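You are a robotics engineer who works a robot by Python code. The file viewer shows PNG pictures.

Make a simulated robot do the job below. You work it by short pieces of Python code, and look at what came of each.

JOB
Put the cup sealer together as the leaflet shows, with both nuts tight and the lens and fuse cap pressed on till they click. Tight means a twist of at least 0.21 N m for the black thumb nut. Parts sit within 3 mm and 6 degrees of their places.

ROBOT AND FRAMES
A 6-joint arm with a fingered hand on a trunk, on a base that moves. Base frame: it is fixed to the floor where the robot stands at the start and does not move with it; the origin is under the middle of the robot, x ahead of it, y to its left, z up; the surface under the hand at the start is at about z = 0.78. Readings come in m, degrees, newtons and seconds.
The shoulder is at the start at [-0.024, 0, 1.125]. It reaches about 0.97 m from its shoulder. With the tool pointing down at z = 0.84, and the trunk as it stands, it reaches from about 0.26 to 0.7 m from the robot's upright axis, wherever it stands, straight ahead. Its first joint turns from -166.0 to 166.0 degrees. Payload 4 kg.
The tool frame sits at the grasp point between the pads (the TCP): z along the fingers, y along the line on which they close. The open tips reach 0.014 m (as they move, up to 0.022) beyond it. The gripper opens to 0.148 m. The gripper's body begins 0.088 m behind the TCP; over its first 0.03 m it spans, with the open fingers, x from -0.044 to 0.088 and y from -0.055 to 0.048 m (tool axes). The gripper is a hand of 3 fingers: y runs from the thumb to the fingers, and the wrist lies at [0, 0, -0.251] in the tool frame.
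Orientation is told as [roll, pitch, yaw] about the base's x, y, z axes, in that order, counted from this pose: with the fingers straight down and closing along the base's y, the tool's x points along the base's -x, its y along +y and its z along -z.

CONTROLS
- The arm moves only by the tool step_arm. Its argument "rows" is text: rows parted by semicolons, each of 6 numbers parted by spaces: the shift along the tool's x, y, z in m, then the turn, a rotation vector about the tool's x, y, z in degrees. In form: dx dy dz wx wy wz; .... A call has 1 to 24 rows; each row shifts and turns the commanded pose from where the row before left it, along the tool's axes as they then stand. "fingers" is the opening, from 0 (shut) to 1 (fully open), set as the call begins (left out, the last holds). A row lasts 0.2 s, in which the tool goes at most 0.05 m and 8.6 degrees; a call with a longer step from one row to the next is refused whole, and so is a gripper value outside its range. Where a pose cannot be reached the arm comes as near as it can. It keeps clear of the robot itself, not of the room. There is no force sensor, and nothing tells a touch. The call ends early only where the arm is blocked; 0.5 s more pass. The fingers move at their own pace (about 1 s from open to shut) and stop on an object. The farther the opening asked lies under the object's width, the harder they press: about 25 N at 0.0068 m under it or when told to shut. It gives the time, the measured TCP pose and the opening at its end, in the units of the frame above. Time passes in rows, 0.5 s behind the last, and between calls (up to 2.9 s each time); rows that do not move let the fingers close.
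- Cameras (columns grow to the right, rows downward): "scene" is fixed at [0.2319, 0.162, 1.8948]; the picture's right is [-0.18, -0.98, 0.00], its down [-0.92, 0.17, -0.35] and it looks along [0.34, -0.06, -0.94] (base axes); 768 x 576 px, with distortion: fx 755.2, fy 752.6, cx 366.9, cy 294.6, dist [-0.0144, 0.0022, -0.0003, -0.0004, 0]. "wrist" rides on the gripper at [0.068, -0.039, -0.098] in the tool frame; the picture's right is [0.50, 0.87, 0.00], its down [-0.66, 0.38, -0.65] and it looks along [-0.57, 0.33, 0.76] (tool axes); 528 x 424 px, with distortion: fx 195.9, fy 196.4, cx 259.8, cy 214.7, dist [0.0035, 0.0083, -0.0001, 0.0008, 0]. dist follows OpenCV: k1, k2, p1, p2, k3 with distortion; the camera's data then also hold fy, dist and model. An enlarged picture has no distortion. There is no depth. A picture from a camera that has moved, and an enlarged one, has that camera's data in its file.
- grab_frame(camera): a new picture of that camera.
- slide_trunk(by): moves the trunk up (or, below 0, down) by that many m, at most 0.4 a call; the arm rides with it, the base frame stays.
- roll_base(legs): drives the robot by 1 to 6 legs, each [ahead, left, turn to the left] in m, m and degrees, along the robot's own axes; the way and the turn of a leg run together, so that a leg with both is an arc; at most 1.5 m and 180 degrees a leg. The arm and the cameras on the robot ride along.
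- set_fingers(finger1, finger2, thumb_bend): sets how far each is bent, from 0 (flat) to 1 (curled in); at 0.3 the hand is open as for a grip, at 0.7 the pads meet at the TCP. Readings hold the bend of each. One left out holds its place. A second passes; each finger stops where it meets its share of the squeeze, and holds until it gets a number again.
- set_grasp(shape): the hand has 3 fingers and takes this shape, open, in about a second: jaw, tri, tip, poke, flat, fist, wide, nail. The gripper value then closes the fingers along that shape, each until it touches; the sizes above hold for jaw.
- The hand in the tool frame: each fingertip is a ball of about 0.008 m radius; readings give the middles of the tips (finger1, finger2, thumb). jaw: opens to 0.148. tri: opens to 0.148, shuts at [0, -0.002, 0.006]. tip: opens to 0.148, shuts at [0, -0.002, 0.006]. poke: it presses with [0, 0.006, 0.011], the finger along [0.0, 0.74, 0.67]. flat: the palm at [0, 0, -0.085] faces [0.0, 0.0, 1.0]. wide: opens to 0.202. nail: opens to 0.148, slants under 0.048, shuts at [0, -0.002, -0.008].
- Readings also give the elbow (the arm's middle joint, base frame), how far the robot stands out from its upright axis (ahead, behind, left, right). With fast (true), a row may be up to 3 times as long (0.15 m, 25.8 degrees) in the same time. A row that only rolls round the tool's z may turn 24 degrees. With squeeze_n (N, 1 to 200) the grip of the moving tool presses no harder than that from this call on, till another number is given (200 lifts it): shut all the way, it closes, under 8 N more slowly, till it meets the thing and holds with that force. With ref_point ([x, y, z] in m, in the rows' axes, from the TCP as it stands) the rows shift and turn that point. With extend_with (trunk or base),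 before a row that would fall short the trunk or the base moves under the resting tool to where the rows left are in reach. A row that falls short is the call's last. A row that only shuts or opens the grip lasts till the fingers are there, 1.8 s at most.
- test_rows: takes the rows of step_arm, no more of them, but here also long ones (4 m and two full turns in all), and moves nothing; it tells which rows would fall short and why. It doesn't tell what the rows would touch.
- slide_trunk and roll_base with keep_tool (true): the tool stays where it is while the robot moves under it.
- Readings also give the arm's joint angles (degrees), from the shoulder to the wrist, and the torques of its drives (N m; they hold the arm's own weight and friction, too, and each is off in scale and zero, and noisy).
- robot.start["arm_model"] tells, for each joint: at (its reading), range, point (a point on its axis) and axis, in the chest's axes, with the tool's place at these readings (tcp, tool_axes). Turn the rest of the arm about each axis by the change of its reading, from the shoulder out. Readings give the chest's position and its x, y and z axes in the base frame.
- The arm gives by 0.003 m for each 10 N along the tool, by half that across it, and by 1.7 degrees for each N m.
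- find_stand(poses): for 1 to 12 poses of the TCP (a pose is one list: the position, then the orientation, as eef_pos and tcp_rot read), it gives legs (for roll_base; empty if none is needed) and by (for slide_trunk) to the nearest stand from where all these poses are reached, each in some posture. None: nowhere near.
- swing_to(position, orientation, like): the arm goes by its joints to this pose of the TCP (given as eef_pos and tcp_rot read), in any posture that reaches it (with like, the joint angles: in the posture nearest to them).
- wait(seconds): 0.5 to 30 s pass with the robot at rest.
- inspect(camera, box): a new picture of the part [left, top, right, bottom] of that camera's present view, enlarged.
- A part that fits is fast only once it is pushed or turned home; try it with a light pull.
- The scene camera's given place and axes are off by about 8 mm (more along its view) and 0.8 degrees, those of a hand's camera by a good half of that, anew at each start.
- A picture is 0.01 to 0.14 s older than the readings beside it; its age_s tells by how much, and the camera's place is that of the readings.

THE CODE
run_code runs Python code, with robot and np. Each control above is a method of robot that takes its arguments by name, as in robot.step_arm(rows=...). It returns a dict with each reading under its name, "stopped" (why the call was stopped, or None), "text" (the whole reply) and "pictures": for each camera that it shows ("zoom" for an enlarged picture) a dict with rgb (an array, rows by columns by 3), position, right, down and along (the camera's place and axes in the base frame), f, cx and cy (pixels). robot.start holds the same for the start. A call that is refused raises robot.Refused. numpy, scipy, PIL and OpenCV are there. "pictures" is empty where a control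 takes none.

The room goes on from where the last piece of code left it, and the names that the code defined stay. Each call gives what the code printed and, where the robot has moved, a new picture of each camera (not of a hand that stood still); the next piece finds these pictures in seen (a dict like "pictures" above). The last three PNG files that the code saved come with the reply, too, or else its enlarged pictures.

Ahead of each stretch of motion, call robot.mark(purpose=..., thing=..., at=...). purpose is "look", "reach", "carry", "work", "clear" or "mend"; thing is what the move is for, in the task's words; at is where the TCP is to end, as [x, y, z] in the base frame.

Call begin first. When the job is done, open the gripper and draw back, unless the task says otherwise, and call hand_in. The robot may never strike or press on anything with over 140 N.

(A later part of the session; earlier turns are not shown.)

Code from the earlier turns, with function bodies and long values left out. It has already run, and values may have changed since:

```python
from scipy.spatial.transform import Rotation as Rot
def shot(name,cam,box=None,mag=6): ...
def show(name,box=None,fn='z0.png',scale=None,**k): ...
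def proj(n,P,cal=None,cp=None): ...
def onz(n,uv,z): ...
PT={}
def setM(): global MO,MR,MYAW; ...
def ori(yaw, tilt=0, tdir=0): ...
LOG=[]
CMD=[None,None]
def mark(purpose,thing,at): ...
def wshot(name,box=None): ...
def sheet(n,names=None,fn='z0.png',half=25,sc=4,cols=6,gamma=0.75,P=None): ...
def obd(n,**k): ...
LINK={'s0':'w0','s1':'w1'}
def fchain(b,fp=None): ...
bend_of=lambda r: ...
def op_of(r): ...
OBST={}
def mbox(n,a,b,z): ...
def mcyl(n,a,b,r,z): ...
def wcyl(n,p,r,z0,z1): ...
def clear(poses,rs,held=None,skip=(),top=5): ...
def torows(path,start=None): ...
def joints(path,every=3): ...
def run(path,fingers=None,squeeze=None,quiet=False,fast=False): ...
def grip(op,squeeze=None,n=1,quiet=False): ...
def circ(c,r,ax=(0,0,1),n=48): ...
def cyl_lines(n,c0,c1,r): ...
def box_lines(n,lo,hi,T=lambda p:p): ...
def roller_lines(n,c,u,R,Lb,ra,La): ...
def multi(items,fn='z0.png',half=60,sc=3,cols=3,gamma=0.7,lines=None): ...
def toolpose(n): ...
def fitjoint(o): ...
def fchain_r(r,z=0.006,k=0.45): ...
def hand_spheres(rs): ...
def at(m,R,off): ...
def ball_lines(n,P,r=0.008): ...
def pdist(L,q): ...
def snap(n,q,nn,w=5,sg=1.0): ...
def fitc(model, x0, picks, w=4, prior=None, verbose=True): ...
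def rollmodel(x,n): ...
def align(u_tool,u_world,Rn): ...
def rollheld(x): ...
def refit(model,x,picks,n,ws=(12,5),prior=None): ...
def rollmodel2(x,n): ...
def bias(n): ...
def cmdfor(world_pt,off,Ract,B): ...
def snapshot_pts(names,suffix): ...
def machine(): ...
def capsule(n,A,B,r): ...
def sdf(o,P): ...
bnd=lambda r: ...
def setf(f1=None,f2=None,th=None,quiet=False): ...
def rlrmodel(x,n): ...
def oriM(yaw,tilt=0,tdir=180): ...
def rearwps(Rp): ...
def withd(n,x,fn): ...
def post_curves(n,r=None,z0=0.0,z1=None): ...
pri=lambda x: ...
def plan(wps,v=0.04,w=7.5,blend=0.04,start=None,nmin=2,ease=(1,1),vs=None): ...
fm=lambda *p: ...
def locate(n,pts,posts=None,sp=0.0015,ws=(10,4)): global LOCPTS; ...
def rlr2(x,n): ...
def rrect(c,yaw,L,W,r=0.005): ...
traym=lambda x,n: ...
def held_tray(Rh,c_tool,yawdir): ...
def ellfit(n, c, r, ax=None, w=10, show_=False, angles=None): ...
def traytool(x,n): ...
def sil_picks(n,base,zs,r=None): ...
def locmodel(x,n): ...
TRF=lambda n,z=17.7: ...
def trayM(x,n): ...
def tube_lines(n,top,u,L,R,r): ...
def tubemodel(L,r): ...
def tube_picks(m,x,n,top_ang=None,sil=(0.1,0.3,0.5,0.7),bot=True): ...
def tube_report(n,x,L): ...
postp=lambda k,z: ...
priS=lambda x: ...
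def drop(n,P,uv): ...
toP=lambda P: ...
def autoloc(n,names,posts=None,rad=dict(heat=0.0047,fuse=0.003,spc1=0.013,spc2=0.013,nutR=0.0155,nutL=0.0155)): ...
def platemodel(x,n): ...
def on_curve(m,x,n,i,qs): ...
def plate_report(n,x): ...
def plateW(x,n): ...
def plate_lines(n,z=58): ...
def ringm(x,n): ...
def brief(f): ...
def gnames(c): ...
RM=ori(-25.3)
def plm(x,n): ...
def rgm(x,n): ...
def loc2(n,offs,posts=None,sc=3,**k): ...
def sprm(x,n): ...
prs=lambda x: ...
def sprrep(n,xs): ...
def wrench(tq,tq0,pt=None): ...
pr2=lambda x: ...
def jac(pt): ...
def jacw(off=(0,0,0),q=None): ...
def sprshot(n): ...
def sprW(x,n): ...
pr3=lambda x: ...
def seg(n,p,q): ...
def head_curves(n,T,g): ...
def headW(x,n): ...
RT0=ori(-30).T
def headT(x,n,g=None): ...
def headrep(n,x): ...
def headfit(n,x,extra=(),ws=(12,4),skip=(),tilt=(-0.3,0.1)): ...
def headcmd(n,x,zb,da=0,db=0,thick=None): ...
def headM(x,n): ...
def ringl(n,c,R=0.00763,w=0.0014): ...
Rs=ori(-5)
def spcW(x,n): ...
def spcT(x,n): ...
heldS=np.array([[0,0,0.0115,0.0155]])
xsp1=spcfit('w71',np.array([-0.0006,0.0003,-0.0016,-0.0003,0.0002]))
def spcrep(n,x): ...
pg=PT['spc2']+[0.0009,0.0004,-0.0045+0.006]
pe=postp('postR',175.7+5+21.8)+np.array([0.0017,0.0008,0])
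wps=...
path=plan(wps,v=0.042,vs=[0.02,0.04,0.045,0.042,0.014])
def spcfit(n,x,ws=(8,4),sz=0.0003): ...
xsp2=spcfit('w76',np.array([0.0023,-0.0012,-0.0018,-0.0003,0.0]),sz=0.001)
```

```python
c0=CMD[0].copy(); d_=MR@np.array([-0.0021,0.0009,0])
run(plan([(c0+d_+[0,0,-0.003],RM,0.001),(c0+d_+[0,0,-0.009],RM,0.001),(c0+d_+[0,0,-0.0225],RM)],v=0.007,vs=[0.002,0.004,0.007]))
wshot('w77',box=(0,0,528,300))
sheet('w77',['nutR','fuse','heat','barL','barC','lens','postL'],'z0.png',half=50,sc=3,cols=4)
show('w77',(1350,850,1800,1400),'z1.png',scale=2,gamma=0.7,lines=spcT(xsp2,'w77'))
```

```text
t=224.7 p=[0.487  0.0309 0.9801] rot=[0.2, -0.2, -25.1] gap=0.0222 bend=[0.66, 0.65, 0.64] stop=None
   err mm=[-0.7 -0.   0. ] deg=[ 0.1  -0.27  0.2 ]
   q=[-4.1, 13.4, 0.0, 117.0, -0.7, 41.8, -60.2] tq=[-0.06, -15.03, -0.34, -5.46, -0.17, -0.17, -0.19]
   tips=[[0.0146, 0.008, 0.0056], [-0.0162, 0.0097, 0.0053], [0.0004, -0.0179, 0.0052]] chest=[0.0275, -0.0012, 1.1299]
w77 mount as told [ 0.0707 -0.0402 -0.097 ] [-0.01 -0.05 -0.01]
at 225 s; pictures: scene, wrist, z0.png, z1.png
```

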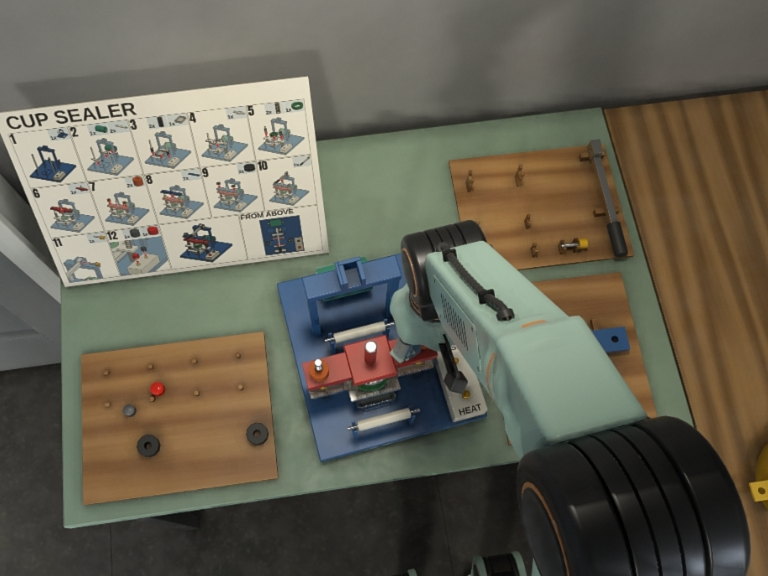

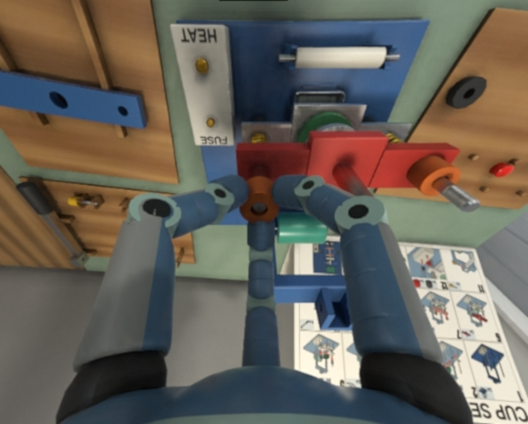

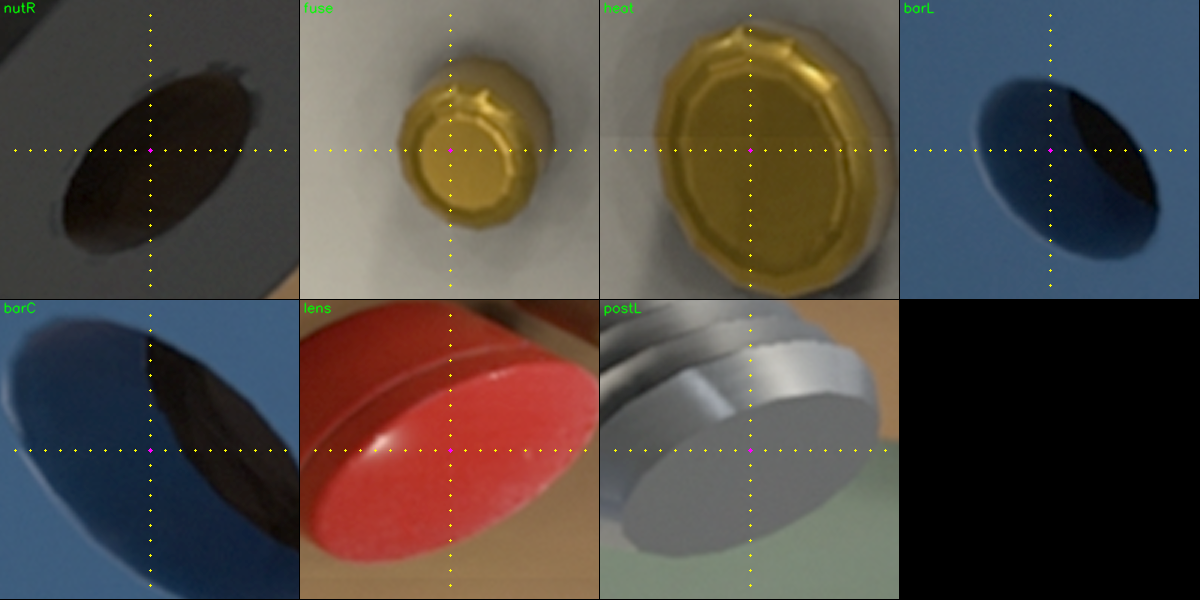

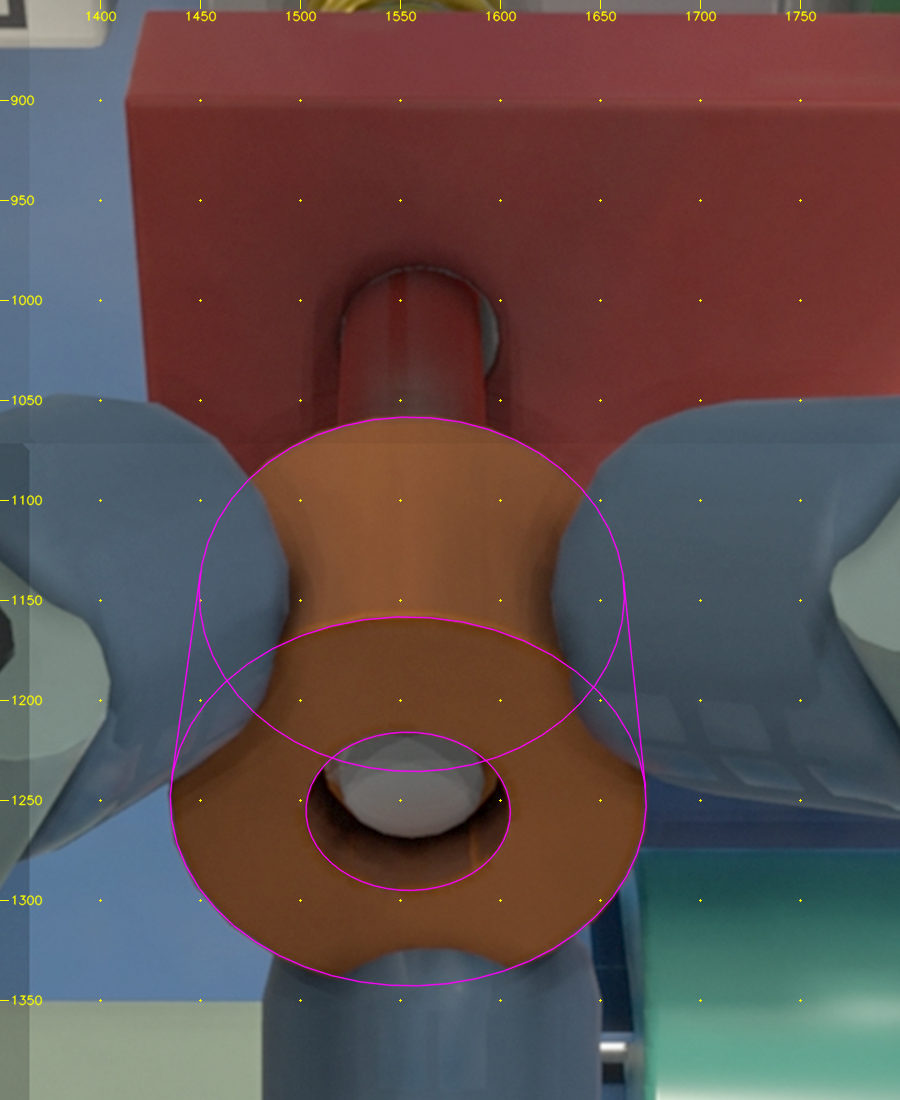

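```python
loc2('w77',dict(nutR=(7,13),fuse=(15,11),heat=(12,11),barL=(18,19),barC=(14,16),lens=(7,12),postL=(-2,24)),posts=[[150,153,162,168],[128,132]],ws=(5,3))
spcrep('w77',xsp2)
```

```text
fit [-1.02 -0.59 -0.14 -0.77 -1.9  -0.17  4.91] sd [0.08 0.08 0.1  0.44 0.69 0.37 0.03] 
  res [ 0.1  0.4 -0.8  0.7  0.7  2.8 -1.1 -2.4  1.3 -0.5 -0.9 -0.9  0.4  0.6  0.7  2.1  0.7  0.6 -0.5  0.1 -2.3  0.1  0.2 -0.7  0.2 -1.  -0.7 -0.4 -0.1 -0.3 -0.7
 -0.1 -0.8]
bias vs cmd [-1.68 -0.62 -0.11] [ 0.05 -0.38  0.19]
top [ -0.25 -70.14 178.65] bot [ -0.16 -69.94 158.65]
at 225 s; pictures: none, as the robot has not moved
```

```python
c0=CMD[0].copy(); d_=MR@np.array([0.0001,0,0])
run(plan([(c0+d_+[0,0,-0.006],RM,0.001),(c0+d_+[0,0,-0.0338],RM)],v=0.011,vs=[0.003,0.011]))
wshot('w78',box=(200,130,330,260))
show('w78',(1350,850,1800,1400),'z0.png',scale=1.3,gamma=0.7,lines=spcT(xsp2,'w78'))
```

```text
t=226.2 p=[0.4869 0.0306 0.9461] rot=[0.2, -0.2, -25.1] gap=0.0222 bend=[0.66, 0.64, 0.64] stop=None
   err mm=[-0.9 -0.3 -0.2] deg=[ 0.1  -0.27  0.2 ]
   q=[-4.0, 17.0, 0.0, 118.2, -0.8, 36.9, -60.2] tq=[0.34, -16.14, -0.48, -4.92, -0.11, -0.15, -0.21]
   tips=[[0.0146, 0.008, 0.0056], [-0.0162, 0.0097, 0.0053], [0.0004, -0.0179, 0.0052]] chest=[0.0275, -0.0012, 1.1299]
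w78 mount as told [ 0.0689 -0.0399 -0.0986] [-0.04  0.02  0.14]
at 226 s; pictures: scene, wrist, z0.png
```

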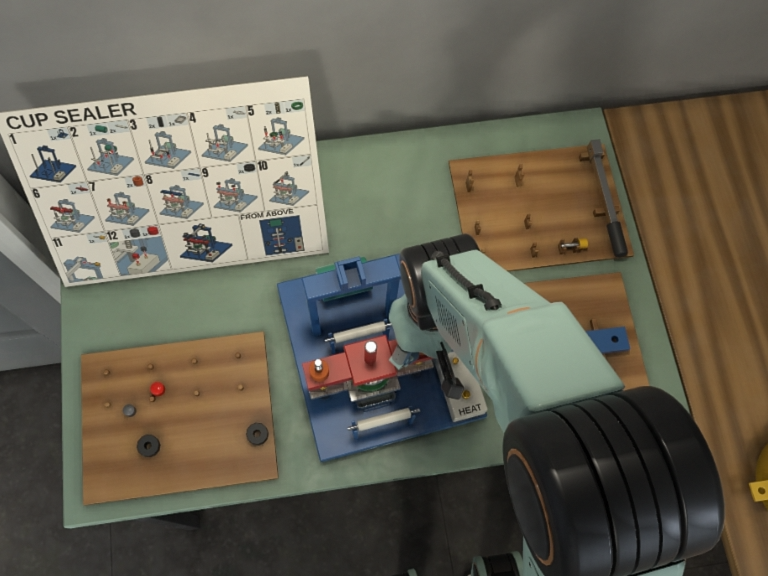

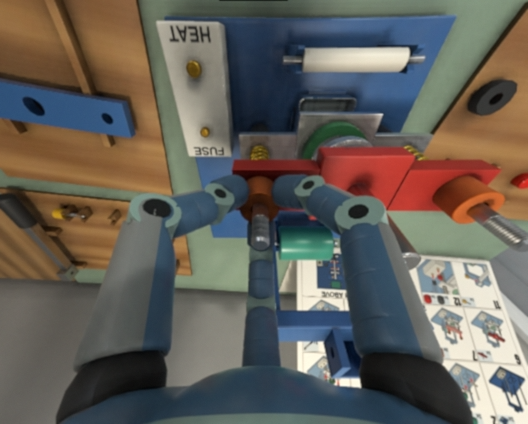

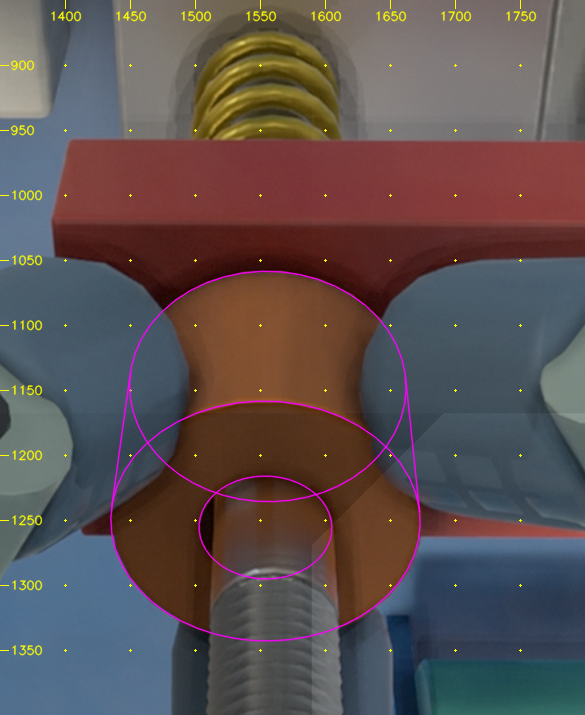

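```python
pu=postp('postR',204)+np.array([0.0,0,0])
mark('clear','orange spacer',pu)
run([tuple(CMD)]*1+plan([(CMD[0]+[0,0,0.012],RM,0.004),(pu,RM)],v=0.03,vs=[0.012,0.03]),fingers=op_of(0.0275))
wshot('w79')
mcyl('spcRm',0,-70,13,(124,144))
def bar_curves(n,T,g):
    w,l,t,rh,rc=g
    o=[seg(n,T(-w,-l,0),T(-w,l,0)),seg(n,T(w,-l,0),T(w,l,0)),seg(n,T(-w,l,0),T(w,l,0)),seg(n,T(-w,-l,0),T(w,-l,0)),
       seg(n,T(-w,-l,-t),T(-w,l,-t)),seg(n,T(-w,l,-t),T(w,l,-t)),seg(n,T(-w,-l,-t),T(w,-l,-t))]
    u=T(0,0,1)-T(0,0,0)
    o+=[proj(n,circ(T(0,0.07,0),rh,u)),proj(n,circ(T(0,-0.07,0),rh,u)),proj(n,circ(T(0,0,0),rc,u)),proj(n,circ(T(0,0,-t),rc,u))]
    return o
def barW(x,n):
    Rz=Rot.from_rotvec([0,0,x[3]/0.07]).as_matrix()
    return bar_curves(n,lambda a,b,z: x[:3]+Rz@np.array([a,b,z]),x[4:9])
xb=np.r_[PT['barC'],np.radians(-3.3)*0.07,0.0179,0.0897,0.012,0.0056,0.0089]
pk=[]
for n in ('s39','w60','w76'):
    M_=barW(xb,n)
    for i,ts in ((0,(0.1,0.2,0.4,0.5,0.6,0.8,0.9)),(1,(0.1,0.4,0.5,0.6,0.9)),(2,(0.2,0.5,0.8)),(4,(0.1,0.4,0.5,0.6,0.9)),(5,(0.3,0.7))):
        pk+=[(n,i,tuple(M_[i][0]*(1-t)+M_[i][-1]*t)) for t in ts]
    if n=='s39': pk+=[(n,3,tuple(M_[3][0]*(1-t)+M_[3][-1]*t)) for t in (0.2,0.5,0.8)]
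    for i in (7,8,9): pk+=[(n,i,tuple(M_[i][j])) for j in range(0,48,6)]
xb=fitc(barW,xb,pk,w=4); print(np.degrees(xb[3]/0.07))
show('s39',(3000,1900,3830,2230),'z0.png',scale=1.7,gamma=0.7,lines=barW(xb,'s39'))
show('w79',(0,300,2000,1300),'z1.png',scale=0.75,gamma=0.7,lines=barW(xb,'w79')+cyl_lines('w79',postp('postR',124.2),postp('postR',144.2),0.0129))
for q in ((3175,1958),(3200,1956),(3555,1913),(3580,1911)):
    P_=onz('s39',q,xb[2]-xb[6]); print((Rot.from_rotvec([0,0,-xb[3]/0.07]).as_matrix()@(P_-xb[:3])*1e3).round(1))
```

```text
t=228.3 p=[0.4846 0.029  1.0049] rot=[0.2, -0.2, -25.1] gap=0.0401 bend=[0.59, 0.59, 0.59] stop=None
   err mm=[-3.5 -0.4  0.8] deg=[ 0.1  -0.27  0.2 ]
   q=[-3.9, 10.9, 0.0, 116.0, -0.6, 45.3, -60.4] tq=[0.43, -13.82, -0.48, -6.0, -0.05, -0.04, -0.28]
   tips=[[0.0231, 0.0141, 0.0063], [-0.0244, 0.0145, 0.0062], [0.0005, -0.0268, 0.0046]] chest=[0.0274, -0.0012, 1.1299]
w79 mount as told [ 0.0683 -0.0404 -0.0951] [0.   0.03 0.06]
fit [ 480.74 -209.25  810.59   -4.09   17.88   89.77   11.69    5.6     8.77] sd [0.04 0.1  0.15 0.04 0.04 0.08 0.22 0.04 0.05] 
  res [ 0.5  0.7  0.6  0.8  1.   0.9  0.8  0.4  0.5  0.4  0.4  0.5 -0.2 -0.3 -0.3  0.8  0.9  0.8  0.7  0.6 -0.8 -0.9 -0.6 -0.4 -0.5  0.4  0.5 -0.3 -0.2  0.1  0.6
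  0.9  1.2  0.6  0.3 -0.7 -0.6 -0.9 -0.3  0.6  1.2 -0.2  0.4 -0.2 -0.1 -0.5  0.1  1.1 -0.5 -7.3 -0.6 -0.3 -0.3 -0.2 -0.3 -0.4 -0.3 -0.3 -0.3 -0.1 -0.1  0.3
  0.2  0.4 -0.1 -0.3 -0.2 -0.2 -0.4  0.1  0.  -0.9 -0.6  0.4  1.4  0.9 -0.1 -0.1 -0.9 -0.   0.1  0.3 -0.1 -0.8 -0.9  0.1 -0.2 -1.7 -0.3  0.6  1.1  0.5 -0.3
  0.2 -0.5 -7.3 -0.1  0.2 -0.1  0.1 -0.  -0.1 -0.1 -0.  -0.1 -0.1  0.2  0.  -0.1  0.1  0.1  0.2  0.1  0.  -0.2 -0.1 -0.2 -0.6 -0.6  0.2  0.9  0.7 -0.1 -0.1
 -0.6  0.5  0.1  0.  -1.1 -1.3 -1.1  0.1  0.5 -1.2 -0.   0.1  0.3  0.2 -0.3  0.2 -0.2]
-3.344623930356429
[ 39.2  53.1 -11.7]
[ 39.   46.6 -11.7]
[ 39.4 -46.7 -11.7]
[ 39.2 -53.2 -11.7]
at 228 s; pictures: scene, wrist, z0.png, z1.png
```

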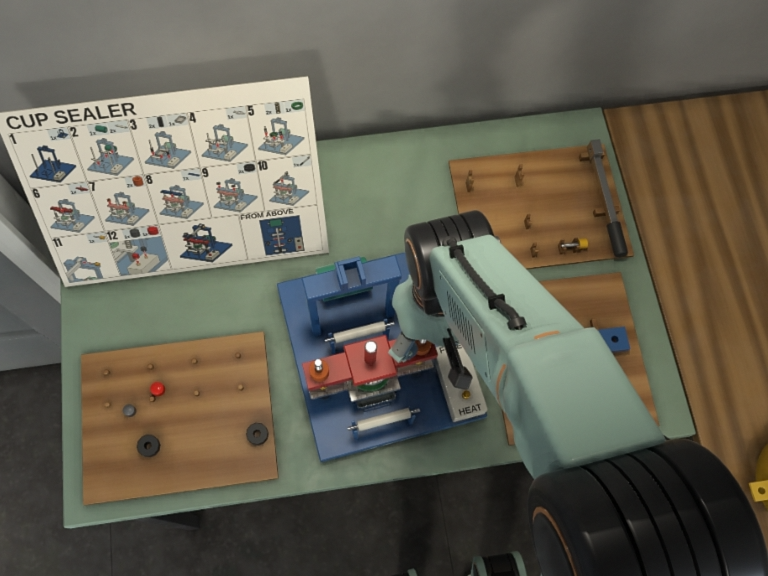

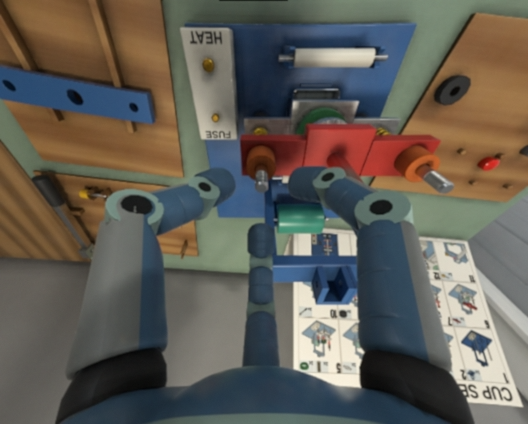

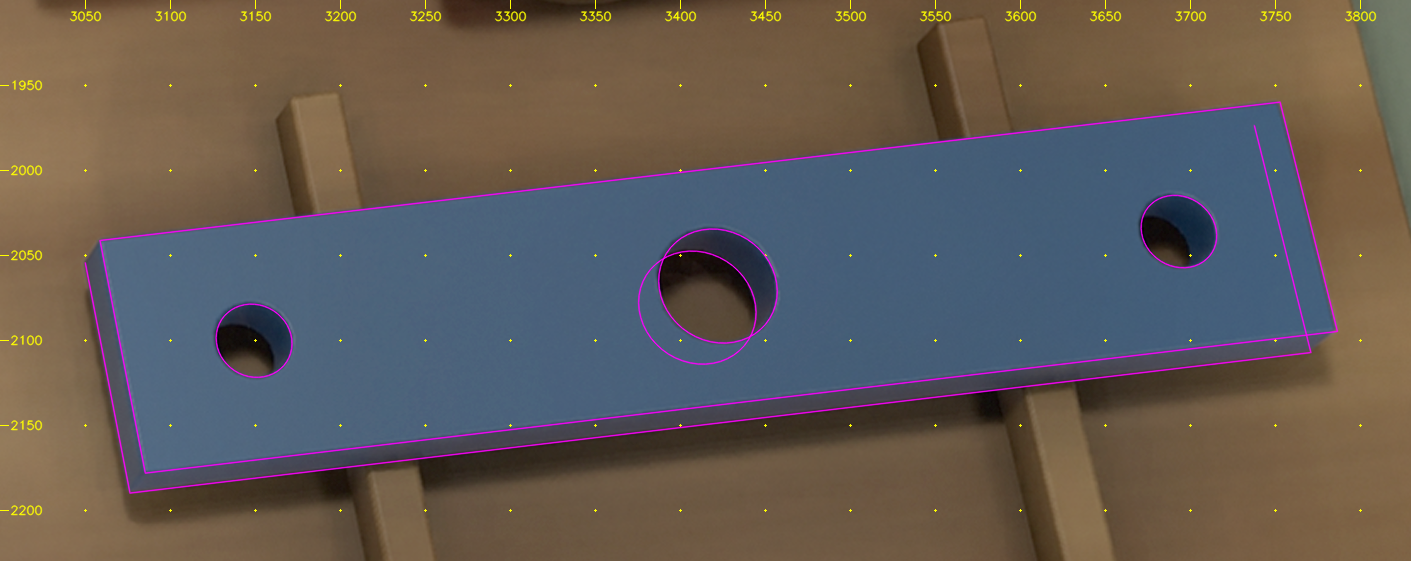

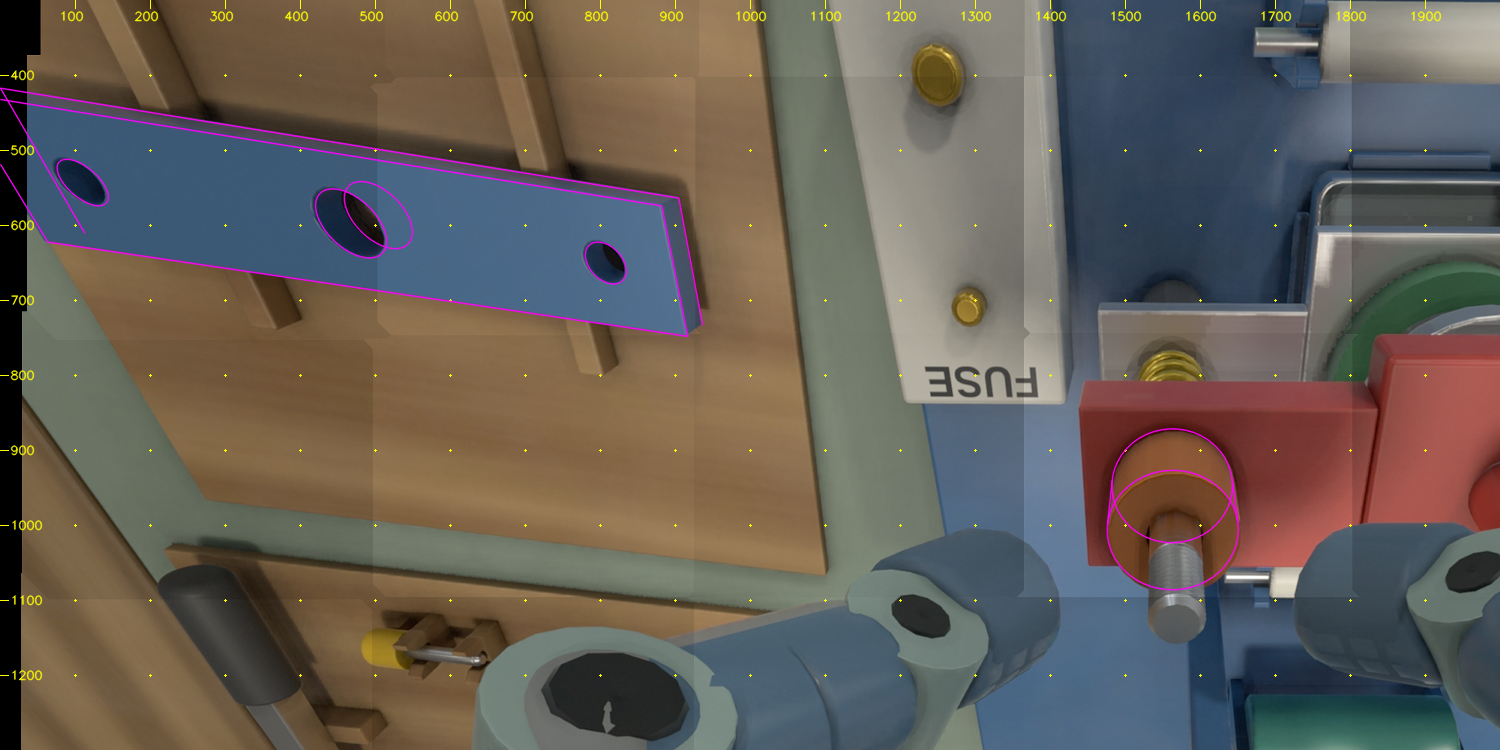

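```python
for l in LOG:
    if 108<l['time_s']<131: print(l['time_s'],l['eef_pos'],l['tcp_rot'],l['bend'],np.round(np.array(l['fingertips'])*1e3,1).tolist(),(np.linalg.norm(np.array(l['fingertips'])[:,:2],axis=1)*1e3).round(1))
```

```text
110.1 [0.488, 0.0296, 1.0024] [1.3, -0.8, -25.5] [0.59, 0.59, 0.59] [[24.8, 14.6, 5.8], [-24.3, 14.2, 5.9], [-0.2, -29.0, 6.5]] [28.8 28.1 29. ]
113.2 [0.3613, -0.2032, 0.8071] [0.1, -0.1, -33.3] [0.32, 0.32, 0.32] [[67.5, 39.2, 5.6], [-68.1, 39.3, 5.6], [-0.1, -78.7, 5.9]] [78.1 78.6 78.7]
116.1 [0.3612, -0.203, 0.8068] [0.0, -0.1, -33.3] [0.7, 0.36, 0.6] [[13.2, 1.2, 0.5], [-60.8, 36.2, 5.9], [-0.2, -19.5, 2.7]] [13.3 70.8 19.5]
117.4 [0.3612, -0.203, 0.8073] [0.1, -0.1, -33.3] [0.54, 0.32, 0.52] [[33.8, 19.3, 3.0], [-68.2, 38.7, 5.5], [-0.9, -40.2, 5.0]] [38.9 78.4 40.2]
117.8 [0.3612, -0.203, 0.8073] [0.1, -0.1, -33.3] [0.52, 0.32, 0.52] [[35.8, 20.4, 5.8], [-68.2, 38.7, 5.5], [-0.3, -41.9, 6.0]] [41.2 78.4 41.9]
119.1 [0.3613, -0.2032, 0.8073] [0.1, -0.1, -33.3] [0.6, 0.36, 0.61] [[23.5, 13.7, 6.7], [-60.0, 37.2, 7.9], [-0.1, -25.5, 6.9]] [27.2 70.6 25.5]
120.5 [0.3624, -0.2037, 0.8472] [0.0, -0.1, -33.3] [0.6, 0.36, 0.62] [[21.4, 14.3, 6.6], [-61.5, 37.0, 8.1], [-0.3, -24.6, 6.1]] [25.7 71.8 24.6]
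124.6 [0.4535, 0.0927, 0.9941] [0.3, 0.2, -25.5] [0.6, 0.36, 0.62] [[21.4, 14.3, 6.6], [-61.5, 37.0, 8.1], [-0.7, -24.3, 6.1]] [25.7 71.8 24.3]
126.4 [0.453, 0.0895, 0.9653] [0.3, -0.2, -25.4] [0.6, 0.36, 0.62] [[21.4, 14.3, 6.6], [-59.8, 37.5, 7.5], [-0.7, -24.3, 6.1]] [25.7 70.6 24.3]
128.9 [0.4641, 0.0928, 0.8724] [1.9, -2.1, -25.8] [0.6, 0.31, 0.59] [[22.4, 14.3, 7.2], [-70.0, 39.8, 3.1], [0.0, -30.1, 5.6]] [26.6 80.5 30.1]
130.4 [0.4641, 0.0927, 0.8776] [0.4, -0.9, -25.2] [0.61, 0.33, 0.59] [[22.3, 11.9, 6.4], [-65.3, 37.3, 4.7], [0.0, -30.1, 5.6]] [25.3 75.2 30.1]
at 228 s; pictures: none, as the robot has not moved
```

```python
GB=np.array([0.01788,0.08977,0.0118,0.0056,0.00885])
by=np.degrees(xb[3]/0.07); Rb=ori(-30+by); Rzb=Rot.from_euler('z',by,degrees=True).as_matrix()
pg=xb[:3]+Rzb@np.array([-0.0064,0,-0.0045+0.006])+[0.0010,0.0012,0]
wps=[(np.array([0.478,-0.125,1.0]),Rb,0.085),(pg+[0,0,0.085],Rb,0.045),(pg+[0,0,0.025],Rb,0.005),(pg,Rb)]
path=plan(wps,v=0.044,vs=[0.044,0.044,0.035,0.016])
print(len(path)); clear(path,0.046,top=5); clear(path[:3],0.03,top=2); joints(path)
mark('reach','blue bar',pg)
run(path,fingers=op_of(0.046),squeeze=14)
wshot('w80',box=(70,60,460,300))
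def barT(x,n):
    tp,tR=toolpose(n)
    Rx=RT0@Rot.from_rotvec(x[3:6]/0.07).as_matrix()
    return bar_curves(n,lambda a,b,z: tp+tR@(RT0@x[:3]+Rx@np.array([a,b,z])),GB)
xbt=np.array([0.0064,0,-0.0015,0,0,0])
show('w80',(500,700,2650,1700),'z1.png',scale=0.7,gamma=0.7,lines=barT(xbt,'w80'))
```

```text
11
clear: [('table', np.float64(12.7), 'f12', 10), ('postR', np.float64(27.2), 'f12', 0), ('beam', np.float64(38.8), 'f22', 0), ('plunger', np.float64(38.9), 'f12', 0), ('spcRm', np.float64(48.7), 'f12', 1)]
clear: [('postR', np.float64(17.9), 'f12', 0), ('spcRm', np.float64(45.8), 'f12', 0)]
11 rows; q end [ 26.  38. 111.   8.  24. -90.] min [ -1.  11. 111.  -0.  24. -90.] max [ 26.  38. 116.   8.  46. -62.] maxstep [6. 5. 1. 1. 4. 5.] err 0.0
t=231.0 p=[ 0.4742 -0.2093  0.8111] rot=[-0.1, -0.1, -33.3] gap=0.076 bend=[0.5, 0.5, 0.49] stop=None
   err mm=[-1.1 -1.6 -1. ] deg=[-0.14 -0.03  0.04]
   q=[26.3, 38.3, 0.0, 111.1, 8.2, 23.8, -90.3] tq=[2.03, -19.71, -0.39, -3.49, -0.03, -0.11, -0.28]
   tips=[[0.0398, 0.023, 0.0062], [-0.0399, 0.0229, 0.0064], [0.0005, -0.0462, 0.0049]] chest=[0.0274, -0.0013, 1.1299]
w80 mount as told [ 0.0697 -0.0382 -0.0973] [-0.04  0.03 -0.07]
at 231 s; pictures: scene, wrist, z1.png
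```

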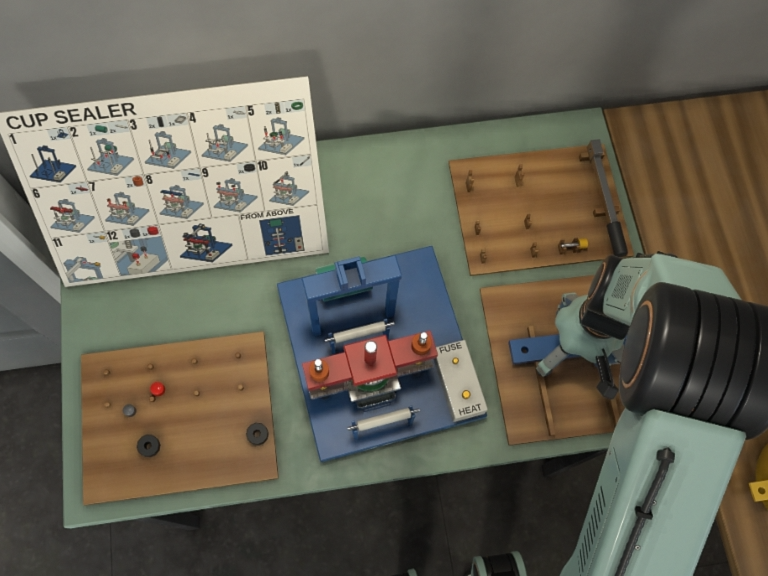

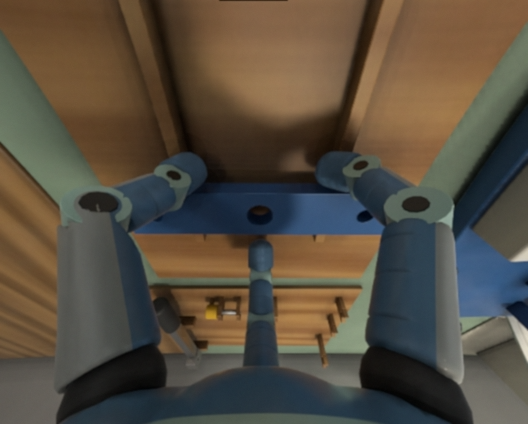

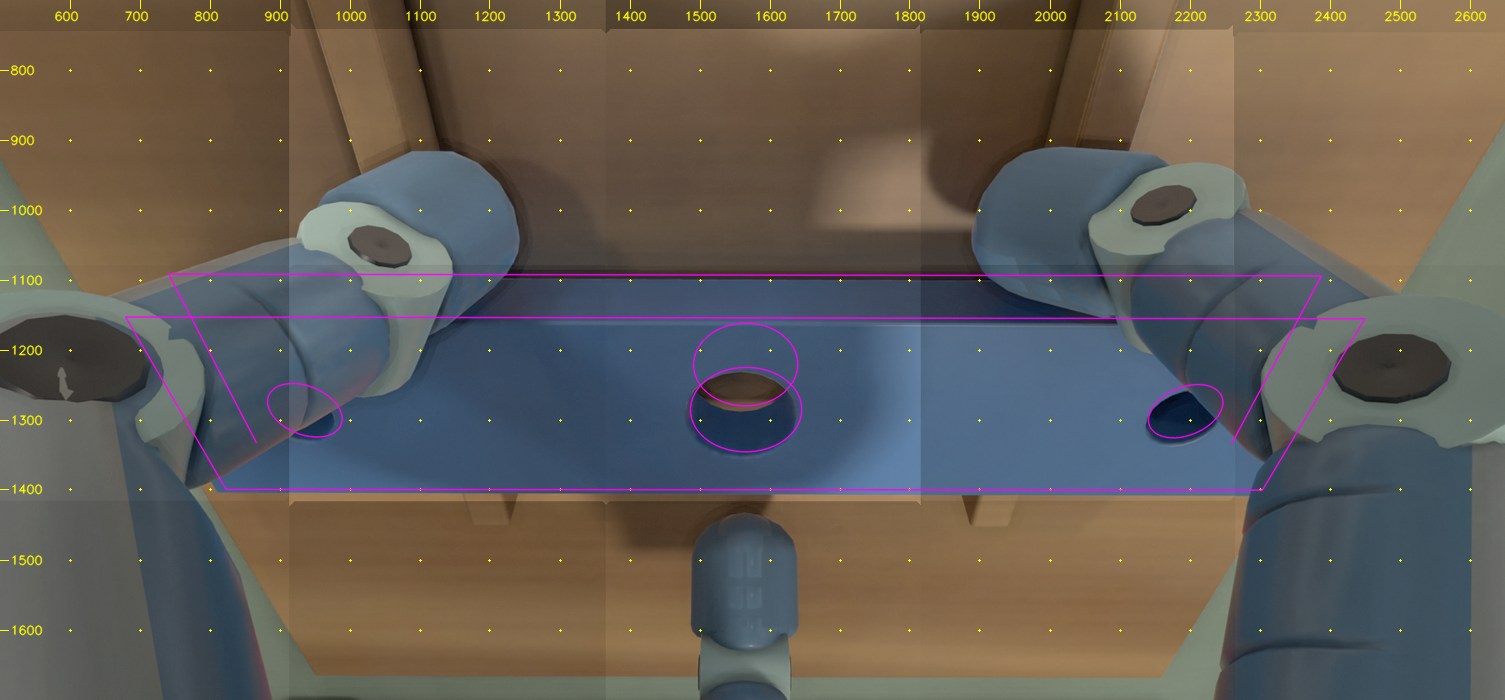

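```python
setf(f1=bnd(0.0355),f2=0.68,th=bnd(0.0355))
wshot('w81',box=(70,60,460,300))
show('w81',(500,700,2650,1700),'z1.png',scale=0.7,gamma=0.7,lines=barT(np.array([0.0068,-0.0002,-0.001,0,0,0]),'w81'))
```

```text
t=232.3 p=[ 0.4744 -0.2095  0.8114] rot=[-0.1, -0.2, -33.3] gap=0.0472 bend=[0.55, 0.56, 0.54] stop=None
   err mm=[-0.9 -1.8 -0.7] deg=[-0.19 -0.11  0.04]
   q=[26.3, 38.3, 0.0, 111.2, 8.3, 23.7, -90.4] tq=[1.99, -19.31, -0.37, -3.08, -0.11, 0.1, -0.24]
   tips=[[0.0315, 0.0169, 0.0058], [-0.027, 0.0153, 0.0104], [0.0, -0.0358, 0.0056]] chest=[0.0275, -0.0012, 1.1299]
w81 mount as told [ 0.0697 -0.0382 -0.0973] [-0.06  0.04 -0.06]
at 232 s; pictures: scene, wrist, z1.png
```

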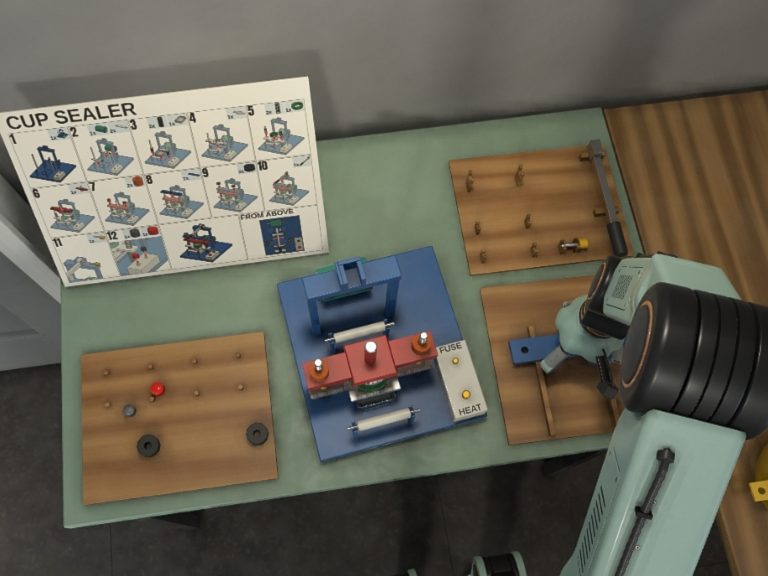

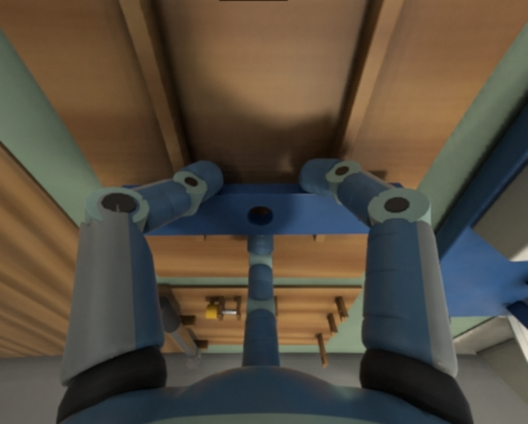

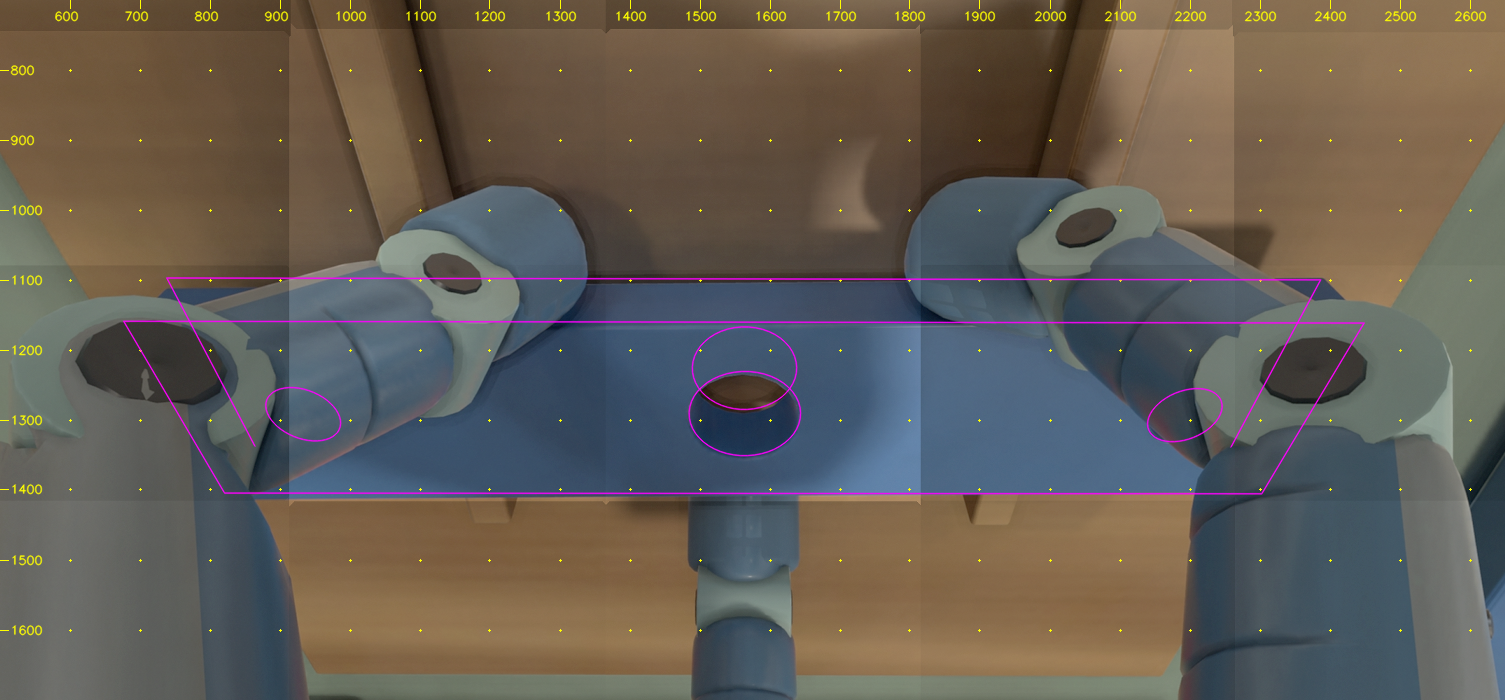

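```python
mark('carry','blue bar',fm(-7,0,157))
run(plan([(CMD[0]+[0,0,0.025],Rb)],v=0.012))
wshot('w82',box=(70,60,460,300)); shot('s82','scene',box=(490,300,620,390)); LINK['s82']='w82'
x_=np.array([0.0068,-0.0002,-0.001,0,0,0.0005])
show('w82',(500,700,2650,1700),'z1.png',scale=0.7,gamma=0.7,lines=barT(x_,'w82'))
show('s82',(2980,1900,3500,2300),'z0.png',scale=2,gamma=0.7,lines=barT(x_,'s82'))
```

```text
t=233.4 p=[ 0.474  -0.2084  0.8373] rot=[-0.1, -0.2, -33.3] gap=0.0498 bend=[0.55, 0.57, 0.56] stop=None
   err mm=[-1.3 -0.7  0.2] deg=[-0.19 -0.11  0.04]
   q=[26.5, 35.0, 0.0, 111.8, 7.5, 26.5, -89.6] tq=[1.86, -19.41, -0.21, -4.28, -0.12, -0.01, -0.21]
   tips=[[0.0313, 0.0186, 0.006], [-0.0259, 0.0164, 0.0102], [0.0005, -0.0378, 0.0069]] chest=[0.0275, -0.0012, 1.1299]
w82 mount as told [ 0.0689 -0.0399 -0.096 ] [-0.05 -0.02 -0.  ]
at 233 s; pictures: scene, wrist, z1.png, z0.png
```

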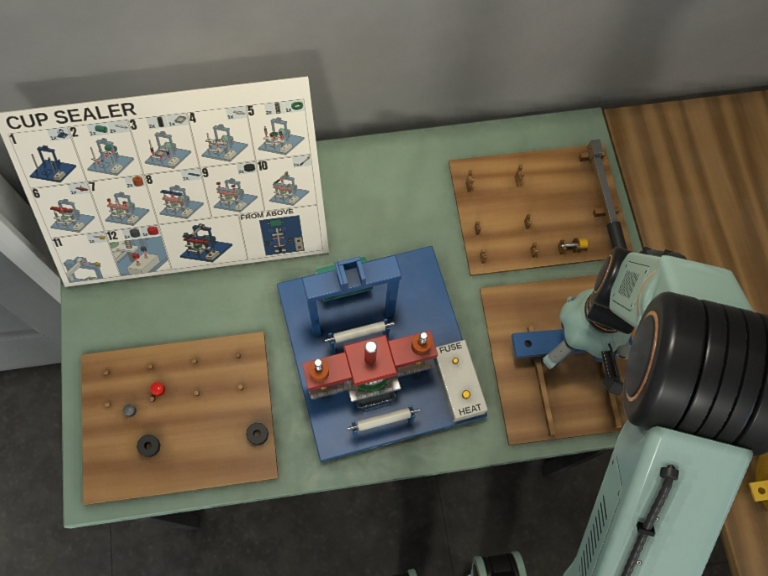

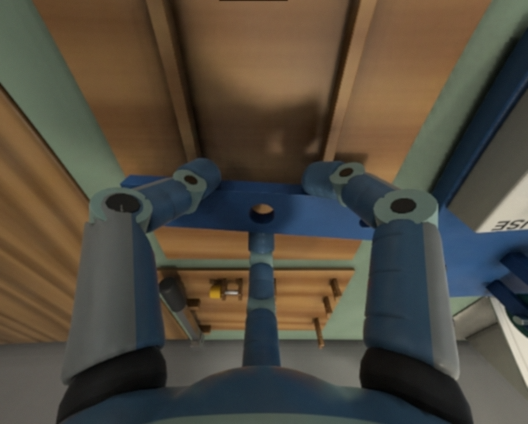

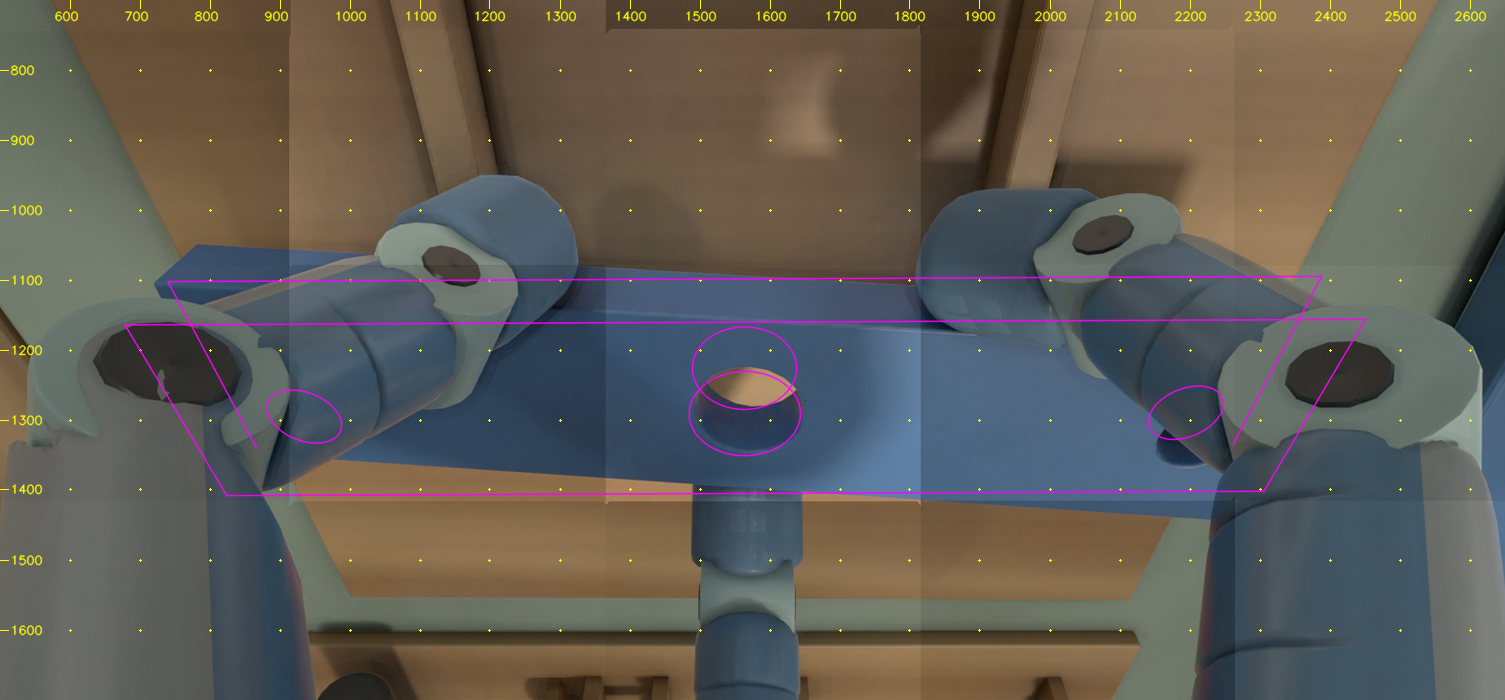

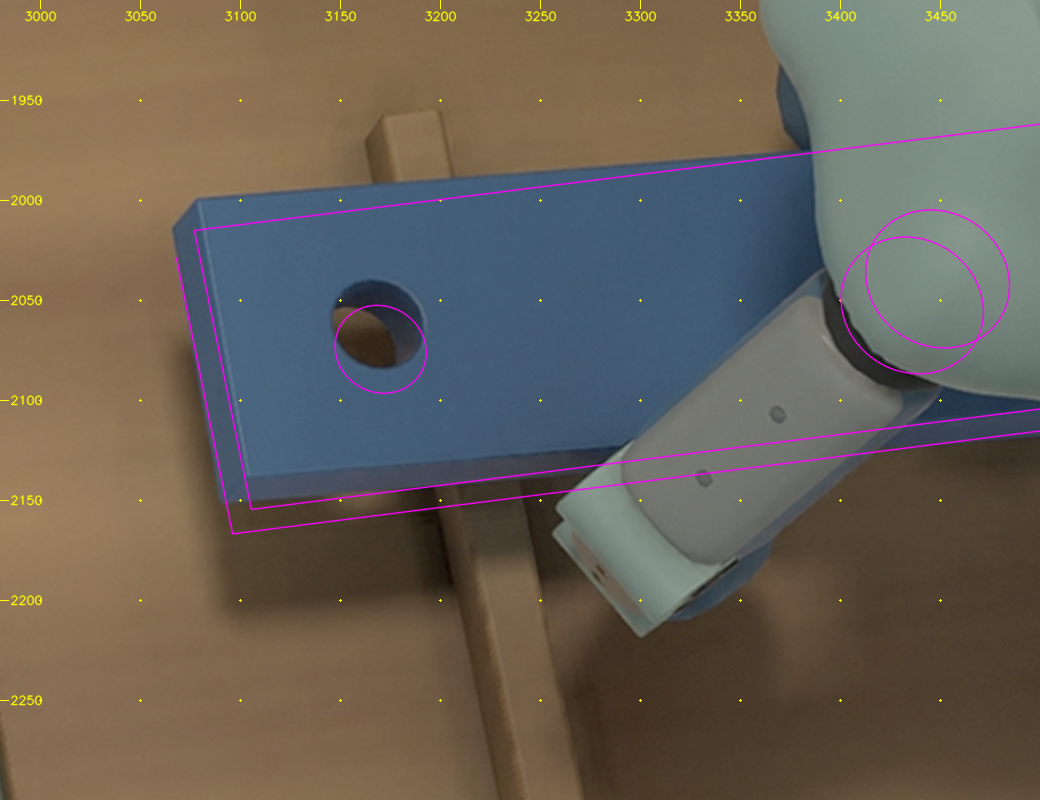

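```python
pk=[('w82',0,(1330,1142)),('w82',0,(1560,1156)),('w82',0,(1800,1171)),('w82',0,(740,1106)),('w82',4,(820,1050)),('w82',4,(1000,1061)),('w82',4,(1350,1082)),('w82',4,(1560,1095)),('w82',4,(1790,1108)),
('w82',1,(1050,1361)),('w82',1,(1400,1386)),('w82',1,(1750,1410)),('w82',1,(2150,1439)),('w82',9,(1570,1225)),('w82',9,(1570,1346)),('w82',9,(1490,1283)),('w82',9,(1649,1288)),('w82',7,(2152,1340)),('w82',7,(2190,1365)),('w82',3,(728,1118)),
('s82',1,(3120,1997)),('s82',1,(3250,1986)),('s82',1,(3370,1976)),('s82',0,(3130,2136)),('s82',0,(3260,2125)),('s82',2,(3086,2040)),('s82',2,(3099,2110)),('s82',4,(3120,2149)),('s82',4,(3240,2139)),('s82',5,(3072,2045)),('s82',5,(3085,2120)),('s82',7,(3169,2040)),('s82',7,(3169,2084)),('s82',7,(3146,2060)),('s82',7,(3192,2063))]
xb1=fitc(barT,np.array([0.006,0.0005,-0.002,0.002,0,-0.003]),pk,w=5)
print('rot deg',np.degrees(xb1[3:]/0.07))
show('w82',(500,700,2650,1700),'z1.png',scale=0.7,gamma=0.7,lines=barT(xb1,'w82'))
show('s82',(2980,1900,3500,2300),'z0.png',scale=2,gamma=0.7,lines=barT(xb1,'s82'))
```

```text
fit [ 7.01  0.59 -2.19  4.92  1.5  -1.48] sd [0.08 0.1  0.13 0.12 0.33 0.09] 
  res [ 0.5  2.6 -2.2  0.1  0.7  0.3 -0.6 -0.2 -0.2 -0.7 -0.4  0.5  1.1  2.3 -1.1  1.8 -2.5 -1.1  0.5  0.3  0.   0.2  0.4 -0.1  0.4 -0.4 -0.6  0.2  0.5 -0.5 -1.
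 -0.1  0.2  0.8 -0.2]
rot deg [ 4.0273  1.2282 -1.2124]
at 233 s; pictures: z1.png, z0.png
```

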